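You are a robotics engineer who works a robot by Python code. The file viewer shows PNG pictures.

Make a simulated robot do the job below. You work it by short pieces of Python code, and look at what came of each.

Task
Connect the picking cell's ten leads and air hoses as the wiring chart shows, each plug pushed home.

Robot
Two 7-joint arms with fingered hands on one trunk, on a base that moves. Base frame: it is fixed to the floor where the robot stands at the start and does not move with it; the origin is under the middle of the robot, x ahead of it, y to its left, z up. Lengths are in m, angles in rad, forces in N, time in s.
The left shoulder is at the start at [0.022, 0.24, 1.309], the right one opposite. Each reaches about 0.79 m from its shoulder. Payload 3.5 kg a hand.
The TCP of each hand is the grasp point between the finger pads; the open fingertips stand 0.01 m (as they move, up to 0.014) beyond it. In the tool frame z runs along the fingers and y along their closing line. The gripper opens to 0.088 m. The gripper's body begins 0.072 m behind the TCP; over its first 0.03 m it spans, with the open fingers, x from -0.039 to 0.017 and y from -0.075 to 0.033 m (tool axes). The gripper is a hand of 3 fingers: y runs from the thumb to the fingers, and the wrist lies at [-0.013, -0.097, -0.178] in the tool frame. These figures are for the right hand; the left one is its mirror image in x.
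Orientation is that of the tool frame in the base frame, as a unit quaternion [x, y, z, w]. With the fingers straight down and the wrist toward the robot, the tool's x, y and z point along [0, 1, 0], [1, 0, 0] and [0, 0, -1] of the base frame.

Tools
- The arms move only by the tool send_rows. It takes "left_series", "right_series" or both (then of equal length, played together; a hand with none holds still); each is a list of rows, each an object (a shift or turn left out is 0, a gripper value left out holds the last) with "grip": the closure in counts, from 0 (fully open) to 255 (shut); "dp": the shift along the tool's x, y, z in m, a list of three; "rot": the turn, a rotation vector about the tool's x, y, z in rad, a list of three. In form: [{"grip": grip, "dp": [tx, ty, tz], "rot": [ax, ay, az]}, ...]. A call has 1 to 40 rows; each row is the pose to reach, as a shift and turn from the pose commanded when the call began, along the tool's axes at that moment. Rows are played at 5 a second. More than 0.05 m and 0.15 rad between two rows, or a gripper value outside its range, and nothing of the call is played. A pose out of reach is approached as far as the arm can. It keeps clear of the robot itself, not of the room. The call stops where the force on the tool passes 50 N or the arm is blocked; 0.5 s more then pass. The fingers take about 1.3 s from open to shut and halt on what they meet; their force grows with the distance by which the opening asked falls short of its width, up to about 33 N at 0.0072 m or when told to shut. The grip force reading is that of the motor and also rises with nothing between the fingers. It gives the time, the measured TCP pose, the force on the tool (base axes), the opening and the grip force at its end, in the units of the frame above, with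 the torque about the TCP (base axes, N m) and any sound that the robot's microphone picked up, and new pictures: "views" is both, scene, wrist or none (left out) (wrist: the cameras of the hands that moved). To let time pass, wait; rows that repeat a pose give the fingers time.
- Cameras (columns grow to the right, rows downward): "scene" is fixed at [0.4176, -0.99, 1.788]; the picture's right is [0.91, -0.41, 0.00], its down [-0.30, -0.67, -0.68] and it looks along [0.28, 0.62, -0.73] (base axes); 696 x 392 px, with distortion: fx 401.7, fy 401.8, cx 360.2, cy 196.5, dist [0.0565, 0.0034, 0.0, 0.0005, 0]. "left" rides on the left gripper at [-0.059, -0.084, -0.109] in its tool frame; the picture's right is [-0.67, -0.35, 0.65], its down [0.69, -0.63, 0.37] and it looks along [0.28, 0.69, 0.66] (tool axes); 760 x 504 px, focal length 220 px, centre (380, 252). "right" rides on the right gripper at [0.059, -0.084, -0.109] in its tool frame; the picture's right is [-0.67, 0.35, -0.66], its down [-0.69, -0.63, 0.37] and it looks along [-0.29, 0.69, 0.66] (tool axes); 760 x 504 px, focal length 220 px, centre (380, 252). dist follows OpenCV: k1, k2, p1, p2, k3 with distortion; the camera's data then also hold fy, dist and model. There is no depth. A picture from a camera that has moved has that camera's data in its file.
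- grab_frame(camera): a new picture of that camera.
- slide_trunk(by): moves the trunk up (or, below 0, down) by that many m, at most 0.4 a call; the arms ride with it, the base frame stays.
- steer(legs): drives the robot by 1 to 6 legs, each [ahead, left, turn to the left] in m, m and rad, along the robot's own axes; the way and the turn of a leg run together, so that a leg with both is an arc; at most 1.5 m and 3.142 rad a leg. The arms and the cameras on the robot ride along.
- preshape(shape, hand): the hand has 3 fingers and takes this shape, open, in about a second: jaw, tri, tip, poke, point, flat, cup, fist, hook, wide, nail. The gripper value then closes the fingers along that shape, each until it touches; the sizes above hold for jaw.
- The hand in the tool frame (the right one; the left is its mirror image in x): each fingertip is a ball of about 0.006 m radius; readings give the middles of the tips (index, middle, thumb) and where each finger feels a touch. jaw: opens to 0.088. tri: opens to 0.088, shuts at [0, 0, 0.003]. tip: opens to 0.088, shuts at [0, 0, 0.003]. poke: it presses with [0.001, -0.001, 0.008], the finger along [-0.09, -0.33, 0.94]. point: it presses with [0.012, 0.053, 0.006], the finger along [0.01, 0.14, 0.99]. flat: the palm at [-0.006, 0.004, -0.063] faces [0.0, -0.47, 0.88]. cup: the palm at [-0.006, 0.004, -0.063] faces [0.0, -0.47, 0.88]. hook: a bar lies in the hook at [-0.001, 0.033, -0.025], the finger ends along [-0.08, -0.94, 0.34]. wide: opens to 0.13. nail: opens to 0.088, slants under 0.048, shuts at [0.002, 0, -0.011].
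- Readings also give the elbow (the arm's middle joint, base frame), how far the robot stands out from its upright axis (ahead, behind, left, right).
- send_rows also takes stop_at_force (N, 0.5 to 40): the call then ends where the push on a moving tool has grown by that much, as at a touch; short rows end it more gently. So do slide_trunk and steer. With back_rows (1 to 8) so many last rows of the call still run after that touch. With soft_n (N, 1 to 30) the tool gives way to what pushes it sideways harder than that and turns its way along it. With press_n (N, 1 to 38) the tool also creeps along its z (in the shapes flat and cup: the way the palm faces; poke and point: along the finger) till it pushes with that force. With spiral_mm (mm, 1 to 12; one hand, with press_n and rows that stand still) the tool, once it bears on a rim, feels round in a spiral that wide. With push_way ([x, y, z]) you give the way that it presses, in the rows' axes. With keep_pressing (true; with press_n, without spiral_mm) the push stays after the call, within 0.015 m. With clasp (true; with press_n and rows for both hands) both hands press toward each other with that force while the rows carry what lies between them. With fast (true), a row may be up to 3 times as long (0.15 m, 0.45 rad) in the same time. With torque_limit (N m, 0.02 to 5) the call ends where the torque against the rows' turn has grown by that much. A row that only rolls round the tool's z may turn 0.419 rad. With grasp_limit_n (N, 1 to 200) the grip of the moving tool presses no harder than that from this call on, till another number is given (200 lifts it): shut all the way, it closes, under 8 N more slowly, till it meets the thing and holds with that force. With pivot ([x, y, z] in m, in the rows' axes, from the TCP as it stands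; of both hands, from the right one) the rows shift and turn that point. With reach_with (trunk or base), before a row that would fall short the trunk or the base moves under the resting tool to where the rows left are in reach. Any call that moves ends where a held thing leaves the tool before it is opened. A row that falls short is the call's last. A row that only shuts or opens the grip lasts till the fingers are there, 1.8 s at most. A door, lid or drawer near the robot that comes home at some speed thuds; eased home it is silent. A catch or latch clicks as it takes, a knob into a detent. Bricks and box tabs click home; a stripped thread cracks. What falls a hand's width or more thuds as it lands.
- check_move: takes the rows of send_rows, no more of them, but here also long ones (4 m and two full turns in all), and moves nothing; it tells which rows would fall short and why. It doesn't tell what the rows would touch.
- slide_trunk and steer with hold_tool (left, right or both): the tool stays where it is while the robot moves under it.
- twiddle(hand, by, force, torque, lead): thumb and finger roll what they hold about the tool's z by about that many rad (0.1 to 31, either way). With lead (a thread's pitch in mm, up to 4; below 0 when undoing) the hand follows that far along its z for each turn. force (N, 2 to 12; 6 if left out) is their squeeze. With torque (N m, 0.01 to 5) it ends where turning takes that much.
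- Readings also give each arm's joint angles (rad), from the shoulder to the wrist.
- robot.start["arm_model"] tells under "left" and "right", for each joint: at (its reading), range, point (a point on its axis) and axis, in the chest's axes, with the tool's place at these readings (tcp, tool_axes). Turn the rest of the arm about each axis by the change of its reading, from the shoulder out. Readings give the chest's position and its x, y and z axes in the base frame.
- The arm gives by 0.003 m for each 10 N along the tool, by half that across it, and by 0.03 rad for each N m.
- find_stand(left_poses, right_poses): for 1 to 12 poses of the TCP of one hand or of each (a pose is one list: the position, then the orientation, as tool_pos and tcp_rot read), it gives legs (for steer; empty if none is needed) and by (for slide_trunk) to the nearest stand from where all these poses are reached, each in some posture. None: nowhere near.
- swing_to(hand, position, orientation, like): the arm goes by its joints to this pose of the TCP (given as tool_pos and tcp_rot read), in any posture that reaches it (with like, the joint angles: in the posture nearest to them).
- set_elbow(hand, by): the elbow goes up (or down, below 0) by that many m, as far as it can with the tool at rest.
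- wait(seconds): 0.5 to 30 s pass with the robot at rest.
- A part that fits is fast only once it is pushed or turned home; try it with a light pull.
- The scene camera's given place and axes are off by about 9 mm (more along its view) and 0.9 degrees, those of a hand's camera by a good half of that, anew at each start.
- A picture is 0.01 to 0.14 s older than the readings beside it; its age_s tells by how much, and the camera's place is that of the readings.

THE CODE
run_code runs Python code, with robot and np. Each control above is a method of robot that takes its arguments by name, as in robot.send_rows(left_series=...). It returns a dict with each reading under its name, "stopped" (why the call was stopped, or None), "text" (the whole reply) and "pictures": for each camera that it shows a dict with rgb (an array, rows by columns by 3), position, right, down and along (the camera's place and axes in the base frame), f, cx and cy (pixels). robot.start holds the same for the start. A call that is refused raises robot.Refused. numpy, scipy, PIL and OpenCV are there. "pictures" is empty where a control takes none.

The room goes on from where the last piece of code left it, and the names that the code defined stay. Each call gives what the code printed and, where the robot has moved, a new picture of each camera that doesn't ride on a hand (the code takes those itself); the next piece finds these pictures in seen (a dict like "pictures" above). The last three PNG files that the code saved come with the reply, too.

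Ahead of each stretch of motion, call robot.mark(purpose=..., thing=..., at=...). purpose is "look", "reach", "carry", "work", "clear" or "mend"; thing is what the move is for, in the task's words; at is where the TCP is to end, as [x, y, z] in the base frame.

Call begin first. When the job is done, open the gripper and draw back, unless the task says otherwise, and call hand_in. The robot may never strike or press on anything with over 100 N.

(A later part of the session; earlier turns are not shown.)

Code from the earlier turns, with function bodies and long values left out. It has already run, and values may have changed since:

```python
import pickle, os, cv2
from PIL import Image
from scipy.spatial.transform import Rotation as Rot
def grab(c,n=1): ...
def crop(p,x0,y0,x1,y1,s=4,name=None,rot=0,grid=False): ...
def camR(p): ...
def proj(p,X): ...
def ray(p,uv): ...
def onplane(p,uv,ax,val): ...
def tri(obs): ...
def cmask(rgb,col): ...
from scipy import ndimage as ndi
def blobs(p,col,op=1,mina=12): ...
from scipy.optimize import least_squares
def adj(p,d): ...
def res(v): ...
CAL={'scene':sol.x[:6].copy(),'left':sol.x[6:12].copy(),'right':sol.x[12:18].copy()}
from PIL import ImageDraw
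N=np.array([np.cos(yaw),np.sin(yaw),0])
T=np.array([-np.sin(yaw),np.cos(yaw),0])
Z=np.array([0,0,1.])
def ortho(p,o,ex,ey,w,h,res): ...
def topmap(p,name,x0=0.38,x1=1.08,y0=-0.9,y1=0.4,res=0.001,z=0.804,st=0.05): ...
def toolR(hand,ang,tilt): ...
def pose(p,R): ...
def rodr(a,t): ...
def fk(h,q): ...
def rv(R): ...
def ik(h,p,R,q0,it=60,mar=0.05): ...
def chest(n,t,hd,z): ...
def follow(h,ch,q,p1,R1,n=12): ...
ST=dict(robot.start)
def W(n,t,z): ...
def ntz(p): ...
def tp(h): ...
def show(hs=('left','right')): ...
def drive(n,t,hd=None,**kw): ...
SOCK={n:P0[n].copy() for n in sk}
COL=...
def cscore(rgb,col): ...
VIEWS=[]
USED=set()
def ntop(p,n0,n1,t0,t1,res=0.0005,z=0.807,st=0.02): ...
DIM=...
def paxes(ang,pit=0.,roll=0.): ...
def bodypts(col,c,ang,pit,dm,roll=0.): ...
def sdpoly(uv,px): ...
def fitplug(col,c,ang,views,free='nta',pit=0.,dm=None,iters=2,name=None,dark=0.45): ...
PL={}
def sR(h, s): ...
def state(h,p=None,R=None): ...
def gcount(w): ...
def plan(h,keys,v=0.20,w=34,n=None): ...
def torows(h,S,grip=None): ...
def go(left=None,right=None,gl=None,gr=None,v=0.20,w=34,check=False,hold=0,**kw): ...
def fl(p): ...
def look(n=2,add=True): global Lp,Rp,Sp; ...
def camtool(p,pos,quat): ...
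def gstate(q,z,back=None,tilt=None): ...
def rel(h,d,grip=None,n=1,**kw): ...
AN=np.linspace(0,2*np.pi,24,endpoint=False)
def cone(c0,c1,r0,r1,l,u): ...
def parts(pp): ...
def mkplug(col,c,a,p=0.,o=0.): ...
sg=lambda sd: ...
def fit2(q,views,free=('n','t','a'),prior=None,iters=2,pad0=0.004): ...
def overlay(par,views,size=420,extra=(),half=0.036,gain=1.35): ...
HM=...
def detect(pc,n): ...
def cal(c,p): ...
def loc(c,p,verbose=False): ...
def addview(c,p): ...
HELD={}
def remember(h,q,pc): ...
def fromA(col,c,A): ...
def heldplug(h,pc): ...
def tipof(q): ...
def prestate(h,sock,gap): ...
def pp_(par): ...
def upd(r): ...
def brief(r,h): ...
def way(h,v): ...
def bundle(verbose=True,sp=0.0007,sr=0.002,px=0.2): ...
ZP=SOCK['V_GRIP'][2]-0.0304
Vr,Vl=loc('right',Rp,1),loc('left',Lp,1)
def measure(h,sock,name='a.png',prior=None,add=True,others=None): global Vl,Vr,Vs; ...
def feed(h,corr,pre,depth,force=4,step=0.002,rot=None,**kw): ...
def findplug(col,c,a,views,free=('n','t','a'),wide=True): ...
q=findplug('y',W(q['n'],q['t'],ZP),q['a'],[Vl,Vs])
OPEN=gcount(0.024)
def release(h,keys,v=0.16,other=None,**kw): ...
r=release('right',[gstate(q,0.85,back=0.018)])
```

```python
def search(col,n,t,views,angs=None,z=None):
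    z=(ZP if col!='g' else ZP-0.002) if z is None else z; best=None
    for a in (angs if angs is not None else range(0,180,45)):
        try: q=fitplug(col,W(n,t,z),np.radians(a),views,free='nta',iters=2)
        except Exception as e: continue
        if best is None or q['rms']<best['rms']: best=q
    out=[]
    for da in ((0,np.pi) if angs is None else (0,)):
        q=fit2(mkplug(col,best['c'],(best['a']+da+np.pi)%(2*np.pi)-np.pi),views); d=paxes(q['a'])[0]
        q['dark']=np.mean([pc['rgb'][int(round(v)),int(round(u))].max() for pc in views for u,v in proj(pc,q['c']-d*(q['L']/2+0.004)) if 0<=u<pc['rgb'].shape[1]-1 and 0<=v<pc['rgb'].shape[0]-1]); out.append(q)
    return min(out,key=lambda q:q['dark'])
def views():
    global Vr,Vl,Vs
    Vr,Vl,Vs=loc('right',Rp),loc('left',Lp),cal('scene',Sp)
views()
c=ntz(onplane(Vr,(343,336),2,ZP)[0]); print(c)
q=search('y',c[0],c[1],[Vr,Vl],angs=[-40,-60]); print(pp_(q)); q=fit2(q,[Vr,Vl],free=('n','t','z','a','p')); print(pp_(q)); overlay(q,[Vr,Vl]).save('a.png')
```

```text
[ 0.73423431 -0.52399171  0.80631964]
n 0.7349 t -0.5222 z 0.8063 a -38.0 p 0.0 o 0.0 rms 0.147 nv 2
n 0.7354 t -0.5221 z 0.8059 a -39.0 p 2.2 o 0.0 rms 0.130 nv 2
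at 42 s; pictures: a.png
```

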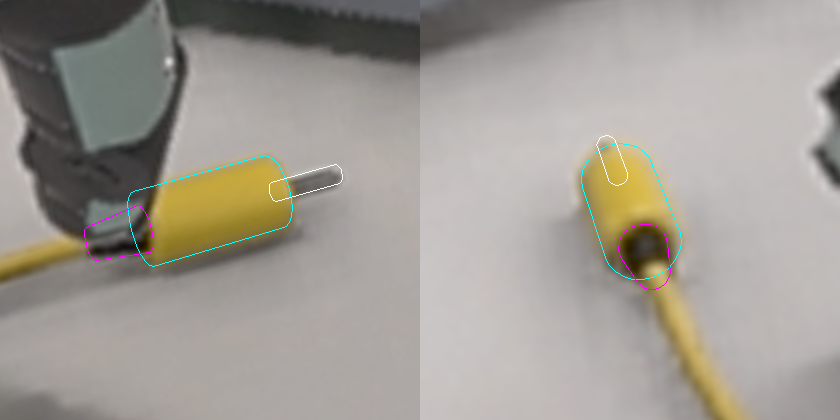

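```python
CT={'left':[(np.array([-0.0569,-0.084,-0.1085]),np.array([-0.6694,-0.3498,0.6554,0.6857,-0.6304,0.3639,0.2859,0.6929,0.6619]).reshape(3,3)),(np.array([-0.0597,-0.0836,-0.1102]),np.array([-0.6694,-0.3471,0.6569,0.6855,-0.6294,0.3659,0.2864,0.6952,0.6593]).reshape(3,3))],
'right':[(np.array([0.0585,-0.0824,-0.1076]),np.array([-0.6692,0.3493,-0.6559,-0.6861,-0.6295,0.3647,-0.2855,0.6941,0.6609]).reshape(3,3)),(np.array([0.059,-0.0852,-0.108]),np.array([-0.67,0.3484,-0.6555,-0.685,-0.6304,0.3651,-0.2861,0.6936,0.6611]).reshape(3,3))]}
for h in CT: CT[h]+=[(np.array([-0.059 if h=='left' else 0.059,-0.084,-0.109]),CT[h][1][1])]*3
RAW={}
def fuse():
    """sharpen the TCP readings with the located hand cameras"""
    for h,p,pc in(('left',Lp,Vl),('right',Rp,Vr)):
        key=(h,ST['clock'])
        if key not in RAW:
            RAW[key]=(np.array(ST[h+'_tool_pos']),np.array(ST[h+'_tcp_rot'])); a,b=camtool(p,*RAW[key])
            if np.linalg.norm(a-CT[h][-1][0])>1e-5 and np.linalg.norm(a-CT[h][2][0])<0.005: CT[h].append((a,b))
        P,Q=RAW[key]; R=Rot.from_quat(Q).as_matrix()
        a=np.mean([c[0] for c in CT[h]],0); b=np.mean([c[1] for c in CT[h]],0)
        nom=adj(dict(position=a,right=b[0],down=b[1],along=b[2]),CAL[h]); Rc=camR(pc).T@camR(nom); Pc=pc['position']-Rc@nom['position']
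        w=0.75 if pc['ns']>=3 else 0.5
        ST[h+'_tool_pos']=list(P+w*(Pc-P)); ST[h+'_tcp_rot']=list(Rot.from_matrix(cv2.Rodrigues(w*rv(Rc@R.T))[0]@R).as_quat())
def see(add=True):
    global Lp,Rp,Sp
    Lp,Rp,Sp=grab('left',2),grab('right',2),grab('scene',1); views(); fuse()
    if add:
        for c,p,pc in(('left',Lp,Vl),('right',Rp,Vr)):
            last=[v for v in VIEWS if v[0]==c][-1]
            if pc['ns']>=4 and np.linalg.norm(last[1]['position']-p['position'])>0.02: VIEWS.append((c,{k:v for k,v in p.items() if k!='rgb'},pc['o']))
def own(h): return (Vr,Vl) if h=='right' else (Vl,Vr)
def pinch(h,q,via=(),force=14,tilt=None,v=0.14,back=None,**other):
    g=gstate(q,0.8105,tilt=tilt,back=back); a=gstate(q,0.830,tilt=tilt,back=back)
    r=go(**{h:list(via)+[a,g]},v=v,**other); f=ntz(ST[h+'_ft_force']); print('down',state(h).round(4),f.round(1),r['stopped'])
    if r['stopped'] or np.linalg.norm(f)>8: return False
    r=upd(robot.send_rows(**{h+'_series':[{}]*3},press_n=2.5,push_way=way(h,-Z))); print('pressed',state(h).round(4),ntz(ST[h+'_ft_force']).round(1),ST.get(h+'_touch'))
    if state(h)[2]>0.8125: return False
    r=upd(robot.send_rows(**{h+'_series':[{'grip':255}]*3},grasp_limit_n=force)); print('shut',ST[h+'_width'],ST[h+'_gripper_force'],ST[h+'_fingertips'],ST.get(h+'_touch'),r['stopped'])
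    return ST[h+'_width']>0.005
def ingrip(h,q,name='a.png'):
    see(add=False); o,t=own(h); p,R=tp(h); ft=np.array(ST[h+'_fingertips']); mid=p+R@((ft[0]+ft[2])/2); l=paxes(q['a'])[1]
    q0=mkplug(q['col'],q['c']+l*((mid-q['c'])@l),q['a']); q1=fit2(q0,[o,t],prior=dict(n=.002,t=.002,a=.04)); remember(h,q1,o)
    print('in grip',pp_(q1),'tool',HELD[h]['ct'].round(4)); 
    if name: overlay(q1,[o,t]).save(name)
    return q1
def carry(h,sock,via=None,gap=0.007,v=0.16,lift=0.03,**other):
    s1=prestate(h,sock,gap); s0=state(h); k1=s0.copy();k1[2]+=lift; k2=s1.copy();k2[0]-=0.025;k2[2]+=0.004
    r=go(**{h:[k1]+list(via or [])+[k2,s1]},v=v,hold=1,**other); print('carried',state(h).round(4),ntz(ST[h+'_ft_force']).round(1),ST[h+'_width'],ST[h+'_gripper_force'],r['stopped'],r.get('heard')); return r
def measure(h,sock,name='b.png',prior=None,add=True):
    see(add); o,t=own(h)
    q0=heldplug(h,o); print('pred',pp_(q0),'tip',(1000*ntz(tipof(q0)-SOCK[sock])).round(1),'ns',o['ns'],t['ns'])
    q=fit2(q0,[o,t],free=('n','t','z','a','p'),prior=prior or dict(n=.002,t=.002,z=.002,a=.03,p=.10),iters=3); print('fit ',pp_(q),'tip',(1000*ntz(tipof(q)-SOCK[sock])).round(1))
    overlay(q,[o,t],size=520,extra=[SOCK[sock]],half=0.04).save(name); return q
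fuse(); q=fit2(mkplug('y',W(q['n'],q['t'],ZP),q['a']),[Vr,Vl]); 
robot.mark(purpose='reach',thing='yellow lead plug',at=fl(q['c']))
if pinch('right',q,via=[gstate(q,0.845,back=0.018)]):
    q1=ingrip('right',q)
    robot.mark(purpose='carry',thing='yellow lead plug to VISION UNIT: GRIP',at=fl(SOCK['V_GRIP']-0.035*N))
    r=carry('right','V_GRIP',lift=0.02,v=0.12); qh=measure('right','V_GRIP')
```

```text
down [  0.7305  -0.5164   0.8107 -38.3578   0.2414  32.2393] [ 0.5 -0.2  0.3] None
pressed [  0.7304  -0.5165   0.8105 -38.3578   0.2414  32.2393] [-0.7  0.7  3.6] [[0.0036, 0.02, 0.0113], None, [0.0028, -0.0215, 0.0103]]
shut 0.0074 14.2 [[-0.0003, 0.01, 0.0044], [-0.0071, -0.0024, -0.0407], [-0.0001, -0.0114, 0.0023]] [[0.0007, 0.0078, 0.0052], None, [0.0001, -0.0065, 0.0022]] None
in grip n 0.7335 t -0.5212 z 0.8063 a -39.4 p 0.0 o 0.0 rms 0.113 nv 2 tool [-0.002  -0.0023  0.0058]
carried [ 0.7825 -0.5598  0.8402  1.0953  0.5402 31.7493] [ 0.1 -0.3  0. ] 0.0072 5.9 None None
pred n 0.7869 t -0.5612 z 0.8358 a -0.0 p -0.5 o -0.1 rms 0.000 nv  tip [-8.2 -0.7 -1.2] ns 4 7
fit  n 0.7873 t -0.5606 z 0.8348 a 0.7 p 0.3 o -0.1 rms 0.164 nv 2 tip [-7.8  0.2 -1.8]
at 49 s; pictures: scene, a.png, b.png
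```

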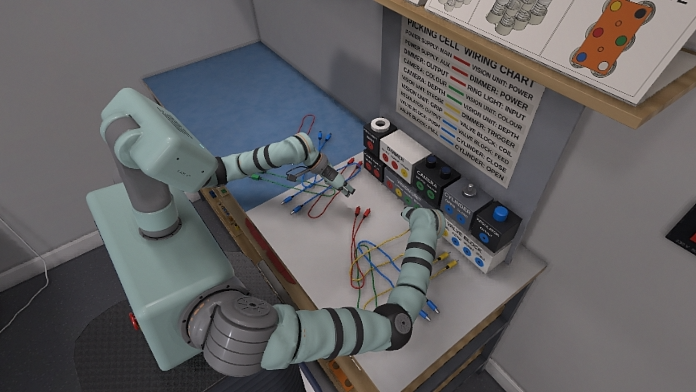

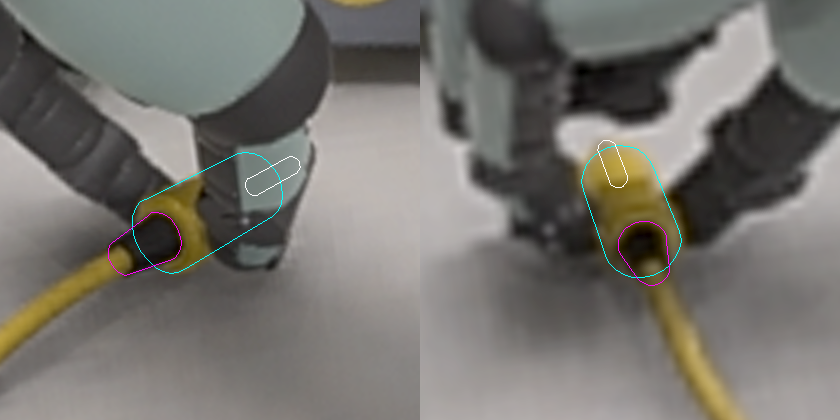

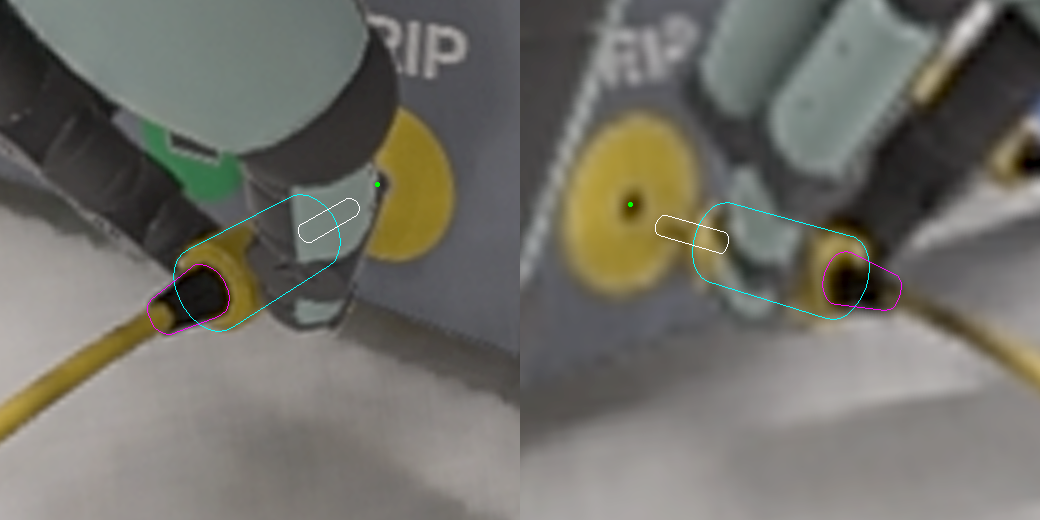

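```python
HOMEN={'y':0.8065}
def enter(h,sock,q,dt=0.,dz=0.,force=4):
    e=ntz(tipof(q)-SOCK[sock]); robot.mark(purpose='work',thing='plug into '+LABEL[sock],at=fl(SOCK[sock]-0.018*N))
    remember(h,q,own(h)[0])
    r=feed(h,(-e[1]+dt,-e[2]+dz),max(0.0005,-e[0]-0.003),-e[0]+q['pin']-0.003,force=force); print('fed',ntz(ST[h+'_ft_force']).round(1),r['stopped'],r.get('heard'))
    q2=measure(h,sock,name='b.png',add=False,prior=dict(n=.003,t=.002,z=.002,a=.03,p=.06)); return q2,(tipof(q2)-SOCK[sock])@N
def home(h,sock,depth,force=24,fmax=19):
    D=DIM[HELD[h]['col']]; f0=-ntz(ST[h+'_ft_force'])[0]
    dist=D['pin']-0.001-depth+0.0005*(17-max(f0,0))+0.001
    r=rel(h,[dist,0,0],grip=255,n=int(np.ceil(dist/0.002)),grasp_limit_n=force,stop_at_force=fmax-max(f0,0)); print('pushed',round(dist,4),ntz(ST[h+'_ft_force']).round(1),ST[h+'_gripper_force'],r['stopped'],'HEARD',r.get('heard'))
    q=measure(h,sock,name='c.png',add=False,prior=dict(n=.006,t=.002,z=.002,a=.02,p=.02)); return q,r.get('heard')
def tug(h):
    f=-ntz(ST[h+'_ft_force'])[0]; r=rel(h,[-(0.00048*f+0.0014),0,0],n=3); print('pull',ntz(ST[h+'_ft_force']).round(1),r.get('heard'))
LABEL=dict(RL_IN='RING LIGHT: INPUT',D_OUT='DIMMER: OUTPUT',D_POW='DIMMER: POWER',D_TRG='DIMMER: TRIGGER',C_DEP='CAMERA: DEPTH',C_COL='CAMERA: COLOUR',CY_OPEN='CYLINDER: OPEN',CY_CLOSE='CYLINDER: CLOSE',REG='REGULATOR: OUTPUT',P_MAIN='POWER SUPPLY: MAIN',P_AUX='POWER SUPPLY: AUX',V_POW='VISION UNIT: POWER',V_STR='VISION UNIT: STROBE',V_COL='VISION UNIT: COLOUR',V_DEP='VISION UNIT: DEPTH',V_GRIP='VISION UNIT: GRIP',VB_COIL='VALVE BLOCK: COIL',VB_FEED='VALVE BLOCK: FEED',VB_PUSH='VALVE BLOCK: PUSH',VB_PULL='VALVE BLOCK: PULL')
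q2,dep=enter('right','V_GRIP',qh,dz=0.0001)
if dep>0.002: q3,hd=home('right','V_GRIP',dep)
```

```text
fed [ 1.3  1.3 -0.4] stopped in row 8 (right hand): the force on the tool changed by as much as was asked; the commanded pose now lies on the row's line, as far along as the tool got None
pred n 0.7986 t -0.5618 z 0.8356 a 0.5 p 0.3 o 0.0 rms 0.000 nv  tip [ 3.4 -1.1 -0.9] ns 4 7
fit  n 0.7994 t -0.5615 z 0.8361 a 3.1 p 2.8 o 0.0 rms 0.198 nv 2 tip [4.1 0.4 0.6]
pushed 0.0174 [-16.8   1.8  -0.2] 23.7 None HEARD snap
pred n 0.8103 t -0.5599 z 0.8372 a 0.8 p 0.3 o 0.0 rms 0.000 nv  tip [15.1  1.   0.6] ns 6 6
fit  n 0.8069 t -0.5597 z 0.8369 a 0.4 p 0.1 o 0.0 rms 0.189 nv 2 tip [11.8  1.   0.2]
at 53 s; pictures: scene, b.png, c.png
```

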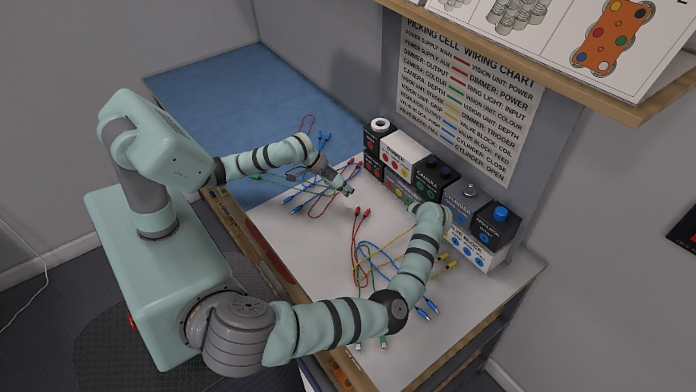

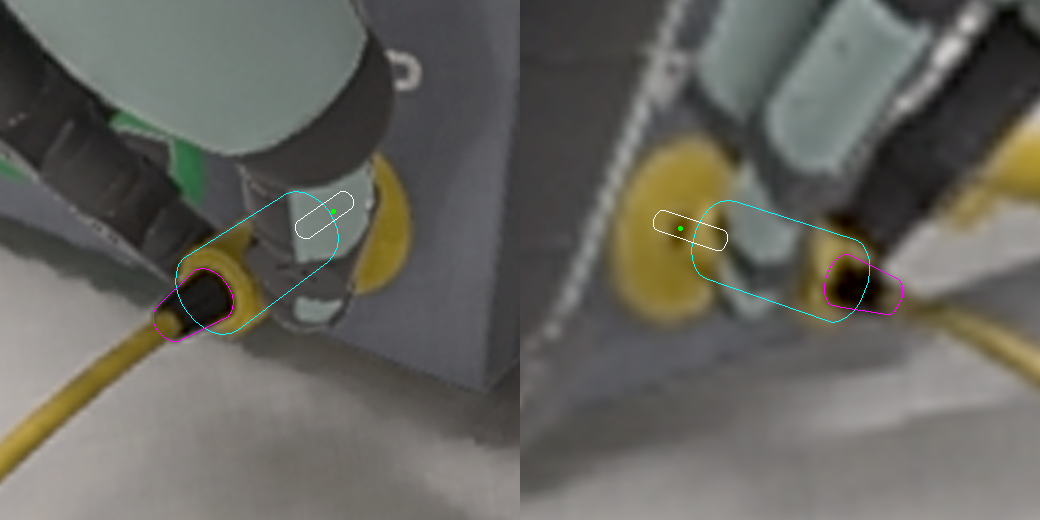

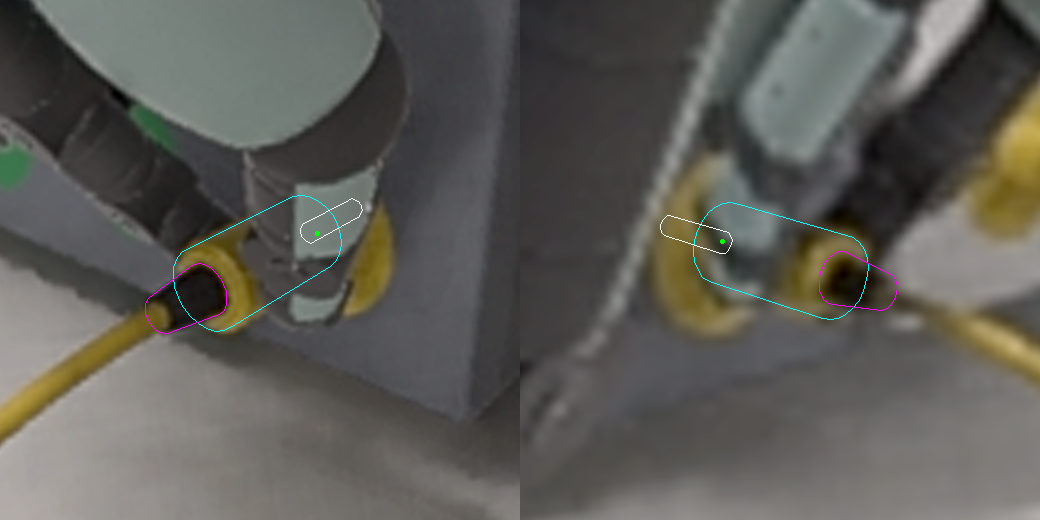

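```python
def camat(h,s):
    a=np.mean([c[0] for c in CT[h]],0); b=np.mean([c[1] for c in CT[h]],0); nom=adj(dict(position=a,right=b[0],down=b[1],along=b[2]),CAL[h]); R=sR(h,s)
    C=camR(nom)@R.T; return dict(position=W(*s[:3])+R@nom['position'],right=C[0],down=C[1],along=C[2],f=219.8,cx=380.,cy=252.)
def vis(h,s,socks):
    pc=camat(h,s); out=[]
    for n in socks:
        X=SOCK[n]-0.012*N; u,v=proj(pc,X)[0]; d=X-pc['position']
        out.append(f"{n}: px({u:.0f},{v:.0f}) margin {-cv2.pointPolygonTest(HM[h],(float(u),float(v)),True):.0f} dist {np.linalg.norm(d):.2f} ang {np.degrees(np.arccos(d@N/np.linalg.norm(d))):.0f}")
    return out
for s_ in ([0.73,-0.57,0.90,-15,0,32],[0.74,-0.57,0.91,-10,0,32],[0.75,-0.57,0.92,-10,0,25]): print(s_,vis('right',s_,['V_POW','P_MAIN']))
tug('right')
robot.mark(purpose='clear',thing='yellow lead plug in VISION UNIT: GRIP',at=fl(W(0.74,-0.57,0.91)))
r=release('right',[[0.74,-0.57,0.91,-12,0,30]]); USED.add('V_GRIP')
robot.mark(purpose='reach',thing='red lead plug',at=fl(PL['R3b']['c']))
r=upd(robot.preshape(shape='tip',hand='left')); show()
see(); Image.fromarray(Lp['rgb']).save('b.png');Image.fromarray(Rp['rgb']).save('c.png'); ntop(Vs,0.38,0.84,-0.88,0.12,0.0008,st=0.05).save('a.png')
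```

```text
[0.73, -0.57, 0.9, -15, 0, 32] ['V_POW: px(387,197) margin 30 dist 0.34 ang 53', 'P_MAIN: px(404,154) margin 60 dist 0.43 ang 62']
[0.74, -0.57, 0.91, -10, 0, 32] ['V_POW: px(381,203) margin 27 dist 0.34 ang 57', 'P_MAIN: px(400,165) margin 52 dist 0.43 ang 64']
[0.75, -0.57, 0.92, -10, 0, 25] ['V_POW: px(377,204) margin 30 dist 0.34 ang 61', 'P_MAIN: px(395,166) margin 53 dist 0.43 ang 67']
pull [1.3 0.6 1.5] None
left ntz [ 0.6611 -0.3487  0.8843] F [-0.7 -0.5 -0.1] w 0.0804 gf 0.1 elb [ 0.37 -0.09  0.94] q [ 0.68  0.64 -0.41  1.92  1.31 -1.49 -0.2 ]
right ntz [ 0.7379 -0.5715  0.9094] F [ 0.2  0.2 -0.2] w 0.0261 gf 0.0 elb [ 0.44 -0.85  1.02] q [ 1.04  0.72 -0.74  1.62  1.34 -1.16 -0.32]
base [ 0.135 -0.48 ] 12.4 chest z 1.1441 t 58.1 stopped None
at 58 s; pictures: scene, b.png, c.png, a.png
```

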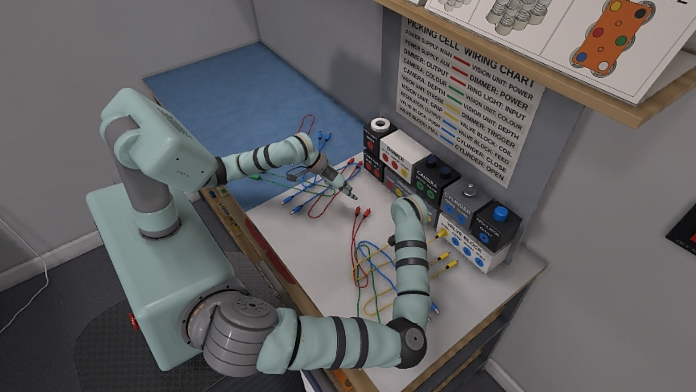

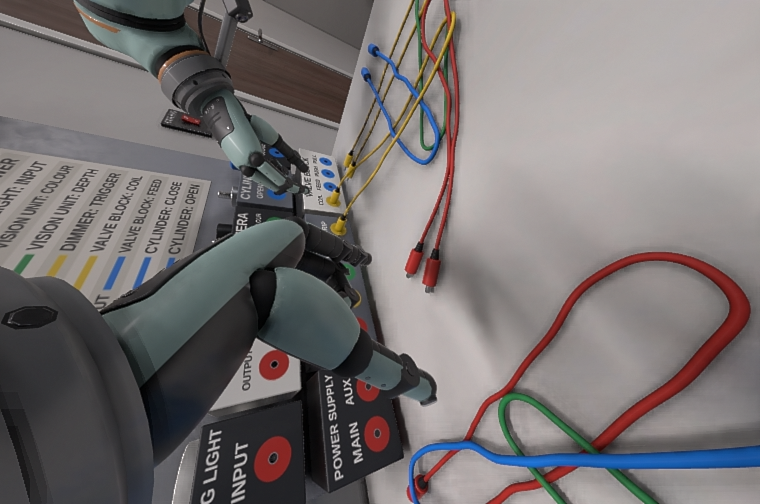

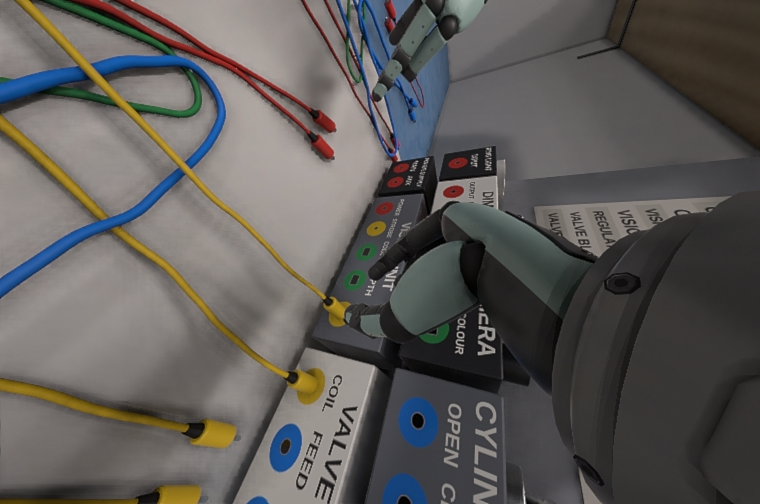

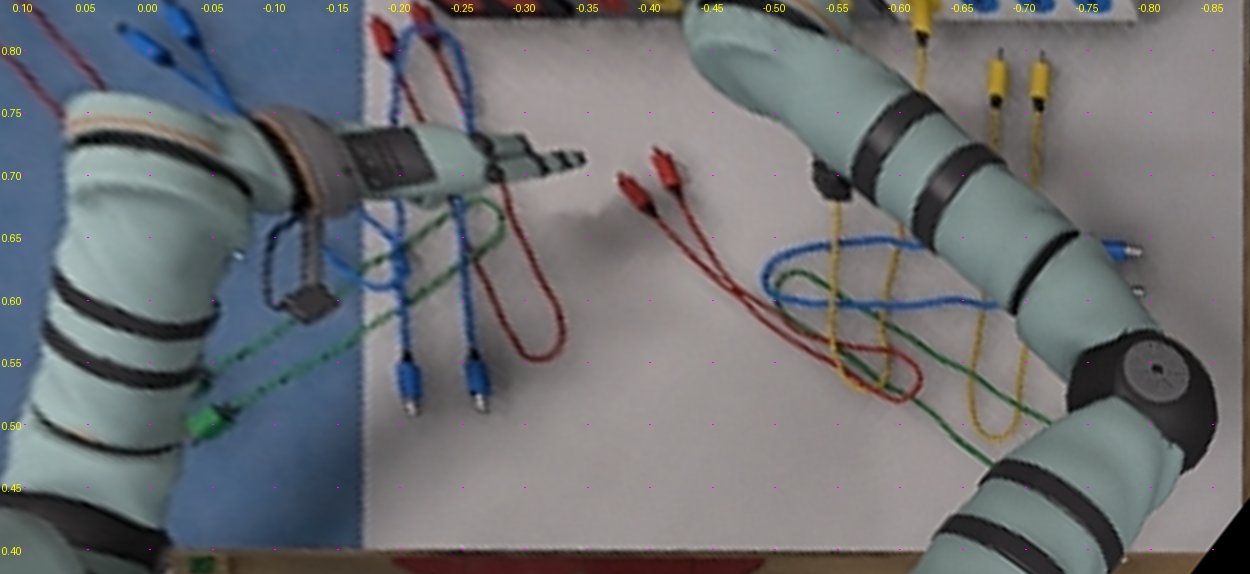

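```python
s=bundle(); views(); fuse(); ZP=SOCK['V_GRIP'][2]-0.0304
qa=search('r',0.686,-0.39,[Vl,Vr],angs=[40]); qb=search('r',0.705,-0.418,[Vl,Vr],angs=[25])
for q in (qa,qb): 
    print(pp_(q)); x=fit2(q,[Vl,Vr],free=('n','t','z','a','L','r','bl')); print('  ',pp_(x),x['L'],x['r'],x['bl'])
Image.fromarray(np.vstack([overlay(qa,[Vl,Vr],size=480),overlay(qb,[Vl,Vr],size=480)])).save('a.png')
```

```text
rms 0.26 panel [0.8212 0.0027 0.8366 0.9362] V_GRIP t -0.5603
[[ 0.0024 -0.0061  0.0073  0.0027 -0.0038  0.0047]
 [ 0.0026  0.0027  0.001   0.0029  0.0072  0.0028]]
n 0.6844 t -0.3895 z 0.8062 a 39.9 p 0.0 o 0.0 rms 0.131 nv 2
   n 0.6848 t -0.3892 z 0.8057 a 39.9 p 0.0 o 0.0 rms 0.086 nv 2 0.02647724179100656 0.0067401340760684545 0.009747566414807066
n 0.7022 t -0.4137 z 0.8062 a 25.3 p 0.0 o 0.0 rms 0.121 nv 2
   n 0.7025 t -0.4136 z 0.8058 a 25.2 p 0.0 o 0.0 rms 0.083 nv 2 0.026384249704519205 0.006691253718860907 0.010127680060556171
at 58 s; pictures: a.png
```

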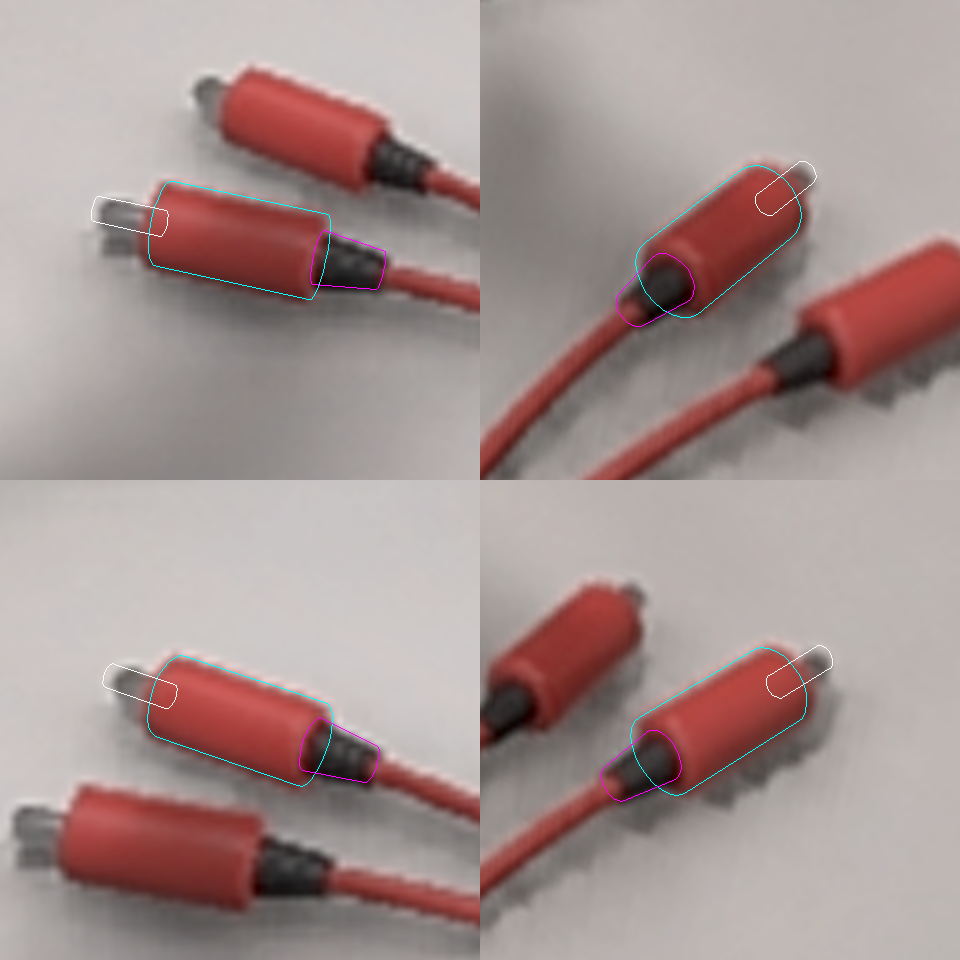

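```python
for c in 'ryb': DIM[c].update(L=0.026,r=0.0066,bl=0.0098)
DIM['r'].update(pin=0.009,pr=0.0026); DIM['y'].update(pin=0.012); ZP=SOCK['V_GRIP'][2]-0.0306
def shifted(q,side):
    q2=dict(q); c=q['c']+side*paxes(q['a'])[1]; q2.update(c=c,n=c@N,t=c@T); return q2
qa=fit2(mkplug('r',W(qa['n'],qa['t'],ZP),qa['a']),[Vl,Vr]); print(pp_(qa))
robot.mark(purpose='reach',thing='red lead plug',at=fl(qa['c']))
r=go(left=[gstate(shifted(qa,0.001),0.842,back=0.012)],gl=gcount(0.0205),v=0.07,hold=1); print(ST['left_width'],ST['left_fingertips']); see()
qa=fit2(qa,[Vl,Vr]); print(pp_(qa))
if pinch('left',shifted(qa,0.001)):
    q1=ingrip('left',qa)
    robot.mark(purpose='carry',thing='red lead plug to POWER SUPPLY: MAIN',at=fl(SOCK['P_MAIN']-0.035*N))
    r=carry('left','P_MAIN',lift=0.03,v=0.14); qh=measure('left','P_MAIN')
```

```text
n 0.6847 t -0.3892 z 0.8060 a 40.0 p 0.0 o 0.0 rms 0.101 nv 2
0.0184 [[0.0001, 0.0159, 0.0028], [0.0068, -0.0031, -0.0394], [0.0001, -0.0172, 0.0029]]
n 0.6845 t -0.3889 z 0.8060 a 39.7 p 0.0 o 0.0 rms 0.103 nv 2
down [ 0.6782 -0.3933  0.8107 39.5825 -0.3014 32.0412] [0.5 0.1 0.2] None
pressed [ 0.6785 -0.3916  0.8115 39.407  -0.358  31.9789] [-0.6  0.9  2.4] [[-0.002, 0.0267, -0.0104], None, [-0.0028, -0.02, 0.0101]]
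shut 0.0109 6.3 [[-0.0012, 0.0102, 0.0033], [0.0072, -0.0027, -0.0444], [0.0002, -0.0128, 0.0011]] [[-0.0006, 0.0074, 0.0045], None, [-0.0007, -0.009, 0.0032]] None
in grip n 0.6835 t -0.3888 z 0.8060 a 37.2 p 0.0 o 0.0 rms 0.281 nv 2 tool [0.0029 0.0005 0.0067]
carried [ 0.7879 -0.2711  0.8406  2.4475 -0.2145 31.8308] [ 1.   0.1 -0.7] 0.0103 6.4 None None
pred n 0.7925 t -0.2702 z 0.8364 a 0.1 p -0.1 o 0.1 rms 0.000 nv  tip [-7.3  1.6 -0.2] ns 8 8
fit  n 0.7930 t -0.2718 z 0.8349 a -3.2 p 0.2 o 0.1 rms 0.191 nv 2 tip [-6.8 -1.4 -1.6]
at 67 s; pictures: scene, a.png, b.png
```

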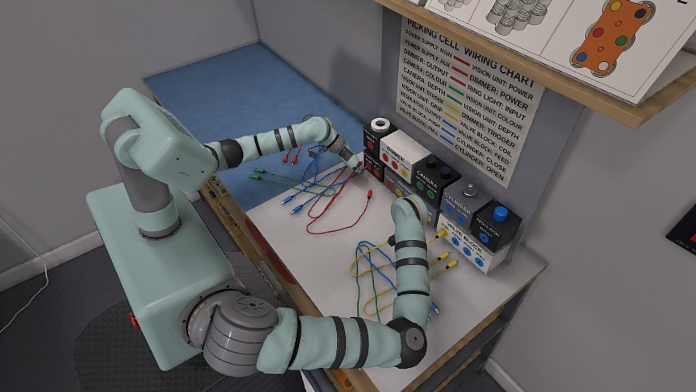

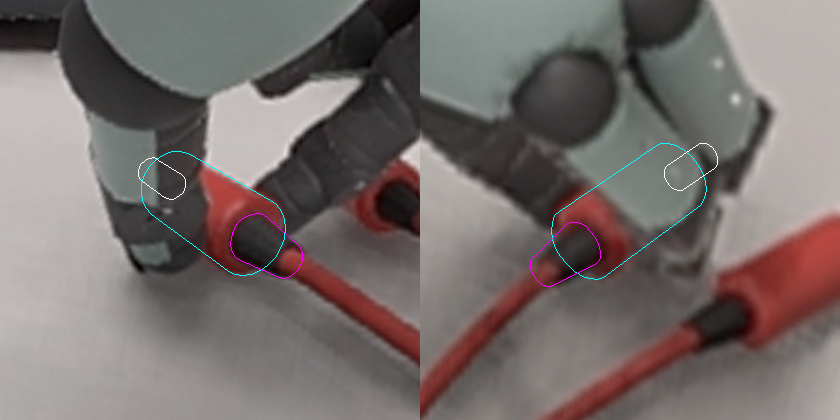

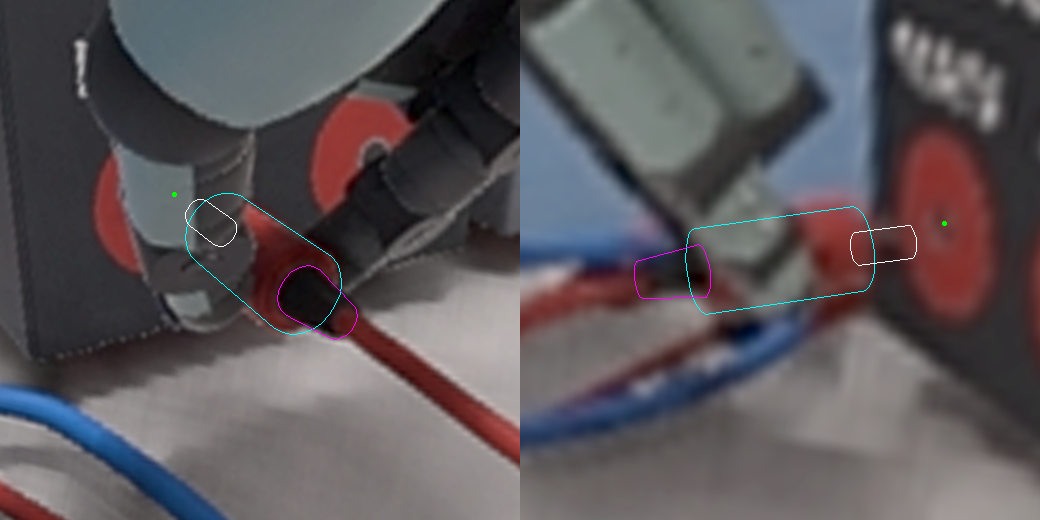

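```python
print(ST['left_fingertips'],ST.get('left_touch'),state('left').round(4))
Rp=grab('right',8);Lp=grab('left',8);views()
def plain(pc,c,half=0.03,size=700,gain=1.5,marks=()):
    v=c-pc['position'];dist=np.linalg.norm(v);v/=dist;ex=np.cross(v,Z);ex/=np.linalg.norm(ex);ey=np.cross(v,ex);res=2*half/size
    o=c-half*ex-half*ey; a=ortho(pc,o,ex,ey,size,size,res); im=Image.fromarray((255*(a/255.)**(1/gain)).astype(np.uint8)); dr=ImageDraw.Draw(im)
    for X in marks:
        X=X-pc['position'];Y=pc['position']+X*(dist/(X@v))-o;x,y=Y@ex/res,Y@ey/res; dr.ellipse([x-2,y-2,x+2,y+2],fill=(0,255,0))
    return np.array(im)
mk=[SOCK['P_MAIN']-k*N for k in (0,0.007,0.016,0.042)]
Image.fromarray(np.hstack([plain(Vr,qh['c']+0.008*N,marks=mk),plain(Vs,qh['c']+0.008*N,marks=mk)])).save('a.png')
x=fit2(qh,[Vl],free=('n','t','a'),prior=dict(a=.1)); print(pp_(x),(1000*ntz(tipof(x)-SOCK['P_MAIN'])).round(1))
overlay(qh,[Vl],size=800,half=0.03,gain=1.8).save('b.png')
```

```text
[[-0.0012, 0.0102, 0.0033], [0.0076, -0.0024, -0.0501], [0.0002, -0.0128, 0.0011]] [[-0.0007, 0.0062, 0.0028], None, [-0.0014, -0.0063, 0.0026]] [ 0.7868 -0.2705  0.8403  2.4007 -0.1443 31.8238]
n 0.7929 t -0.2717 z 0.8349 a -3.2 p 0.2 o 0.1 rms 0.130 nv 1 [-6.9 -1.3 -1.6]
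at 67 s; pictures: a.png, b.png
```

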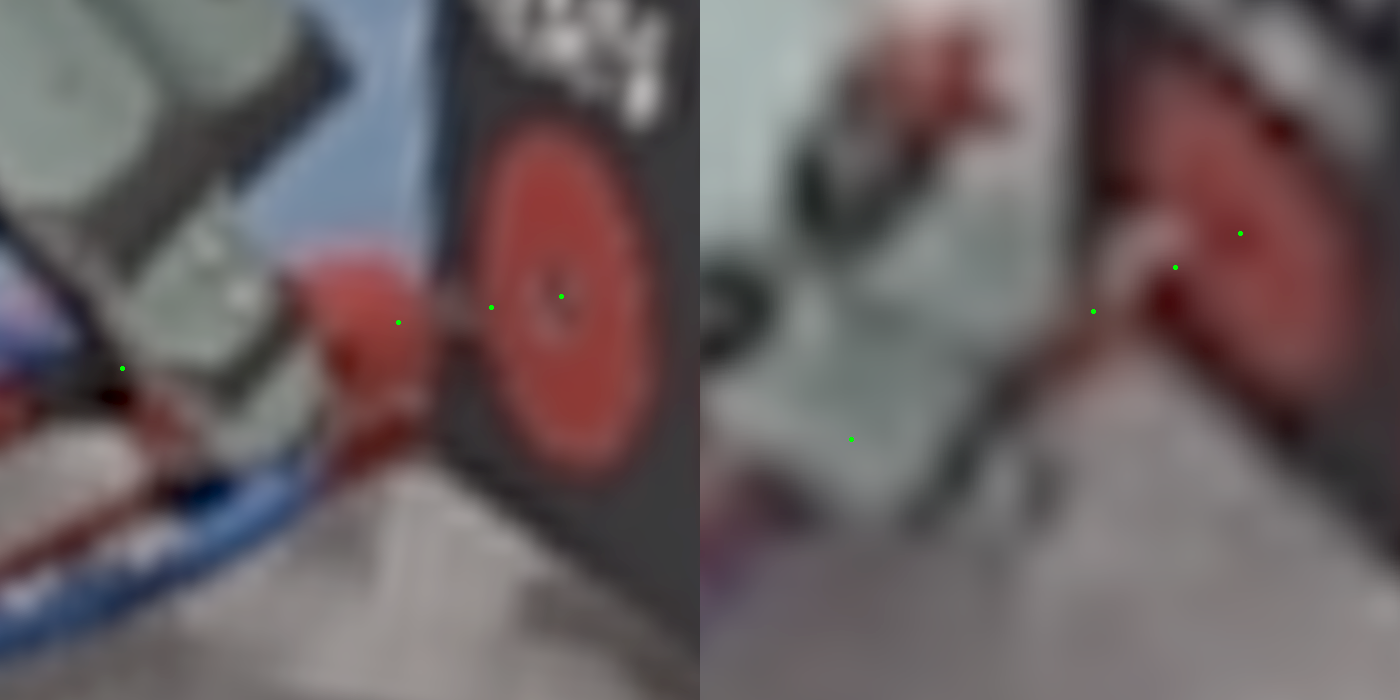

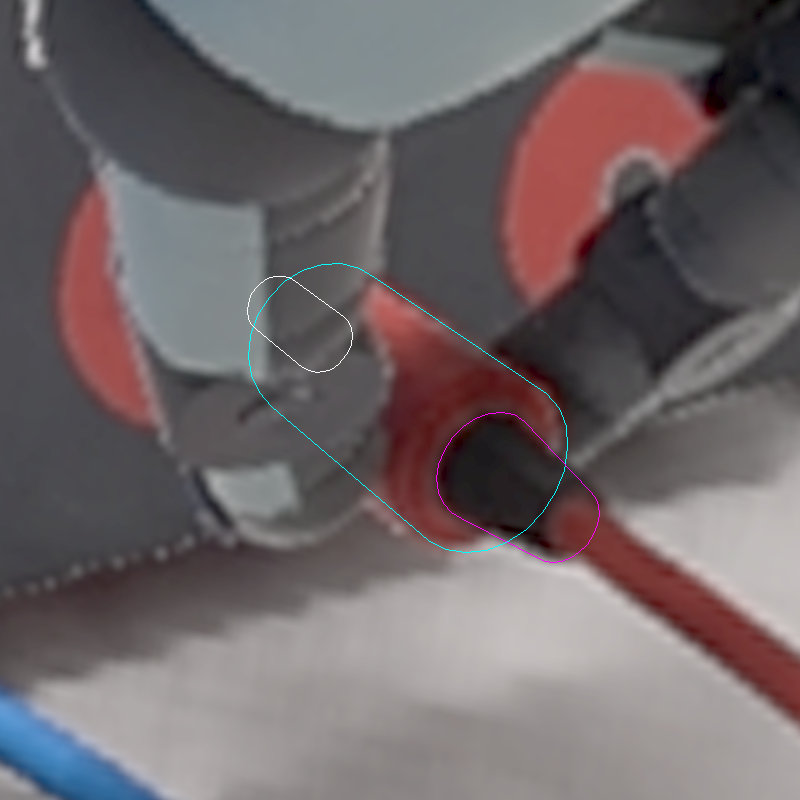

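```python
def enter(h,sock,q,dt=0.,dz=0.,force=4,k=0.8):
    robot.mark(purpose='work',thing='plug into '+LABEL[sock],at=fl(SOCK[sock]-0.018*N)); remember(h,q,own(h)[0])
    w=k*(-q['a']*Z+q['p']*T-(q.get('o',0)*N if q['col']=='g' else 0)); p,_=tp(h); tip=p+cv2.Rodrigues(w)[0]@(tipof(q)-p); e=ntz(tip-SOCK[sock])
    r=feed(h,(-e[1]+dt,-e[2]+dz),max(0.0005,-e[0]-0.003),-e[0]+q['pin']-0.003,force=force,rot=w); print('fed',ntz(ST[h+'_ft_force']).round(1),(r['stopped'] or '')[:20],r.get('heard'))
    q2=measure(h,sock,name='b.png',add=False,prior=dict(n=.003,t=.002,z=.002,a=.03,p=.06)); return q2,(tipof(q2)-SOCK[sock])@N
qq=mkplug('r',qh['c']+0.0002*T+0.0004*Z,np.radians(-2.7),np.radians(1.2)); print((1000*ntz(tipof(qq)-SOCK['P_MAIN'])).round(1))
q2,dep=enter('left','P_MAIN',qq)
if dep>0.002: q3,hd=home('left','P_MAIN',dep)
```

```text
[-6.8 -0.9 -0.8]
fed [-1.1 -0.7 -1. ] stopped in row 7 (le None
pred n 0.8032 t -0.2722 z 0.8370 a -0.7 p 0.4 o -0.1 rms 0.000 nv  tip [ 3.5 -0.8  0.5] ns 9 7
fit  n 0.8016 t -0.2737 z 0.8386 a -7.9 p 5.9 o -0.1 rms 0.250 nv 2 tip [ 1.5 -5.1  4.2]
at 69 s; pictures: scene, b.png
```

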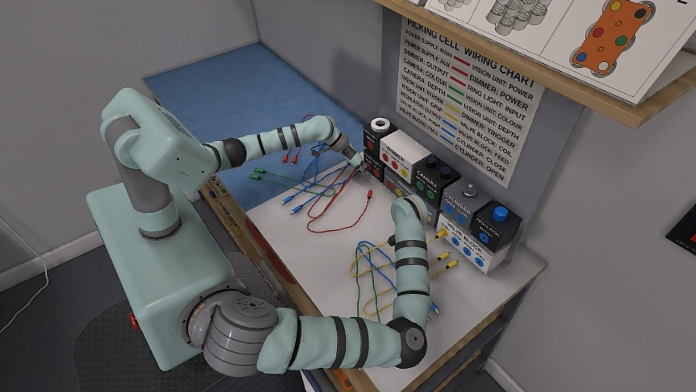

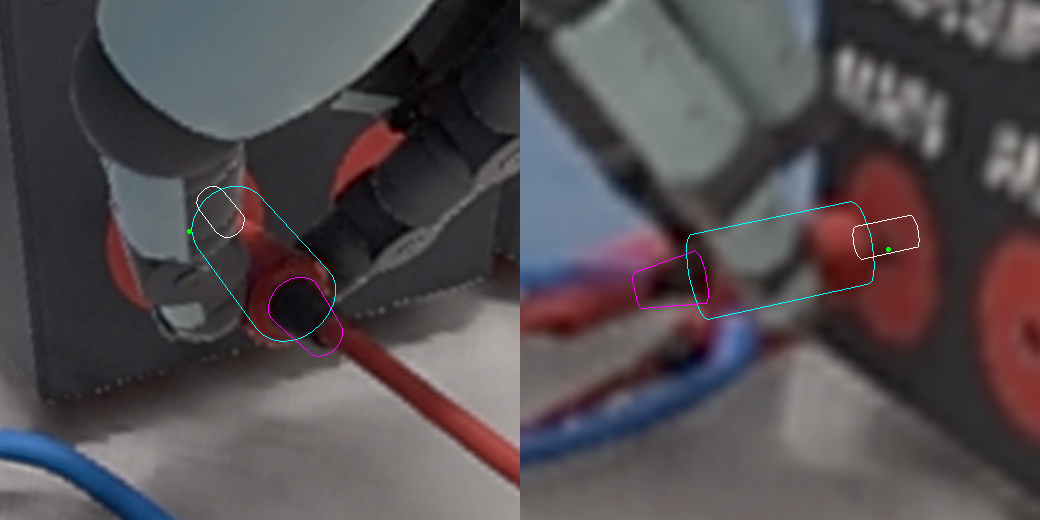

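```python
def discmask(pc,px,col):
    m=np.zeros(len(px),bool)
    for n in SOCK:
        if COL[n]==col and (SOCK[n]-pc['position'])@pc['along']>0.03:
            rim=proj(pc,SOCK[n]+0.0152*(np.outer(np.cos(AN),T)+np.outer(np.sin(AN),Z)))
            if np.all(rim.max(0)>px.min(0)-2) and np.all(rim.min(0)<px.max(0)+2): m|=sdpoly(rim,px)<1.0
    return m
def fit2(q,views,free=('n','t','a'),prior=None,iters=2,pad0=0.004):
    par=dict(q);col=q['col'];prior=prior or {}
    scl=dict(n=.001,t=.001,z=.001,a=.05,p=.05,L=.001,r=.0005,h=.0005,o=.05,bl=.001,b0=.0005,b1=.0005)
    for it in range(iters):
        data=[];body,boot,pin,c,d=parts(par)
        for pc in views:
            dep=(c-pc['position'])@pc['along']
            if dep<0.04: continue
            ub,uo=proj(pc,body),proj(pc,boot);uv=np.vstack([ub,uo]);H,Wd=pc['rgb'].shape[:2]
            mpp=dep/pc['f']; pad=max(2.2,(pad0 if it==0 else 0.002)/mpp)
            x0,y0=np.maximum(0,np.floor(uv.min(0)-pad)).astype(int);x1,y1=np.minimum([Wd-1,H-1],np.ceil(uv.max(0)+pad)).astype(int)
            if x1-x0<4 or y1-y0<4: continue
            yy,xx=np.mgrid[y0:y1+1,x0:x1+1];px=np.c_[xx.ravel(),yy.ravel()].astype(float); R3=pc['rgb'][y0:y1+1,x0:x1+1];rgb=R3.reshape(-1,3)
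            sb,so=sdpoly(ub,px),sdpoly(uo,px); sc=cscore(rgb,col); v=rgb.max(1).astype(float); sat=sc/(v+12)
            if (sb<0).sum()<6: continue
            thr={'r':0.33,'y':0.45,'g':0.22,'b':0.5}[col]; core=(sat>thr)&(sb<1)
            if core.sum()<5: continue
            cm=core.reshape(yy.shape).astype(float); hi=(ndi.gaussian_filter(cm*sc.reshape(yy.shape),2.0)+1e-4*np.median(sc[core]))/(ndi.gaussian_filter(cm,2.0)+1e-4); hi=hi.ravel()
            lo=min(np.median(sc[sb>pad*0.6]),0.5*np.median(sc[core])); m=np.clip((sc-lo)/(hi-lo+1e-6),0,1); vin=np.median(v[core])
            fr=rgb.astype(float); pale=(fr[:,1]-fr[:,0]>5)&(fr[:,2]-fr[:,0]>2)&(sat<thr*0.6)&(fr[:,1]>=fr[:,2]-3)
            unk=(((v<max(0.55*vin,58))&(sat<thr*0.6))|pale)&(so>1.0)
            unk=ndi.binary_dilation(unk.reshape(yy.shape)).ravel()|(discmask(pc,px,col)&(so>1.5))
            cab=proj(pc,c-np.outer(np.linspace(par['L']/2+par['bl'],par['L']/2+0.03,14),d))
            nocab=np.min(np.linalg.norm(px[:,None]-cab[None],axis=2),1)>0.003/mpp
            w1=(~unk)&nocab&(sb<pad); behind=(c-pc['position'])@d>0
            inb=(so<-0.5)&nocab; w2=np.zeros(len(px),bool);dk=np.zeros(len(px))
            if inb.sum()>=8 and behind:
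                vb=np.percentile(v[inb],35); V2=v.reshape(yy.shape); vmax=ndi.maximum_filter(V2,3).ravel()
                if vb<50:
                    dk=np.clip((np.maximum(vmax,vb+25)-v)/(np.maximum(vmax,vb+25)-vb),0,1); w2=(so<1.8)&(so>-1.8)&nocab&(vmax>vb+25)
            k=w1|w2
            if k.sum()>3: data.append((pc,px[k],m[k],w1[k]*1.,dk[k],w2[k]*1.,behind))
        if not data: par['rms']=9;par['nv']=0; return par
        p0=dict(par)
        def res(x):
            pp=dict(p0)
            for k_,xx in zip(free,x): pp[k_]=p0[k_]+xx*scl[k_]
            B,O,_,_,_=parts(pp);out=[]
            for pc,px,m,w1,dk,w2,behind in data:
                cb,co=sg(sdpoly(proj(pc,B),px)),sg(sdpoly(proj(pc,O),px))
                out+=[w1*(cb*(1-co*behind)-m),w2*(co-dk)]
            out.append(np.array([0.3*(pp[k_]-q[k_])/prior.get(k_,20*scl[k_]) for k_ in free])); return np.concatenate(out)
        s=least_squares(res,np.zeros(len(free)),jac=lambda x:np.array([(res(x+e)-res(x-e))/0.2 for e in 0.1*np.eye(len(x))]).T,loss='soft_l1',f_scale=0.3,max_nfev=25)
        for k_,xx in zip(free,s.x): par[k_]=p0[k_]+xx*scl[k_]
    par['c']=W(par['n'],par['t'],par['z']); par['rms']=float(np.sqrt(np.mean(s.fun**2))); par['nv']=len(data); return par
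q2=measure('left','P_MAIN',add=False,prior=dict(n=.003,t=.002,z=.002,a=.02,p=.03))
a=np.hstack([np.array(crop(im,360,270,440,370,7)) for im in (HELD['left']['img'],Lp['rgb'])]); Image.fromarray((255*(a/255.)**0.6).astype(np.uint8)).save('a.png')
```

```text
pred n 0.8033 t -0.2722 z 0.8370 a -0.7 p 0.4 o -0.1 rms 0.000 nv  tip [ 3.5 -0.8  0.5] ns 9 7
fit  n 0.8011 t -0.2712 z 0.8374 a 0.4 p -0.3 o -0.1 rms 0.195 nv 2 tip [1.3 0.7 0.7]
at 69 s; pictures: b.png, a.png
```

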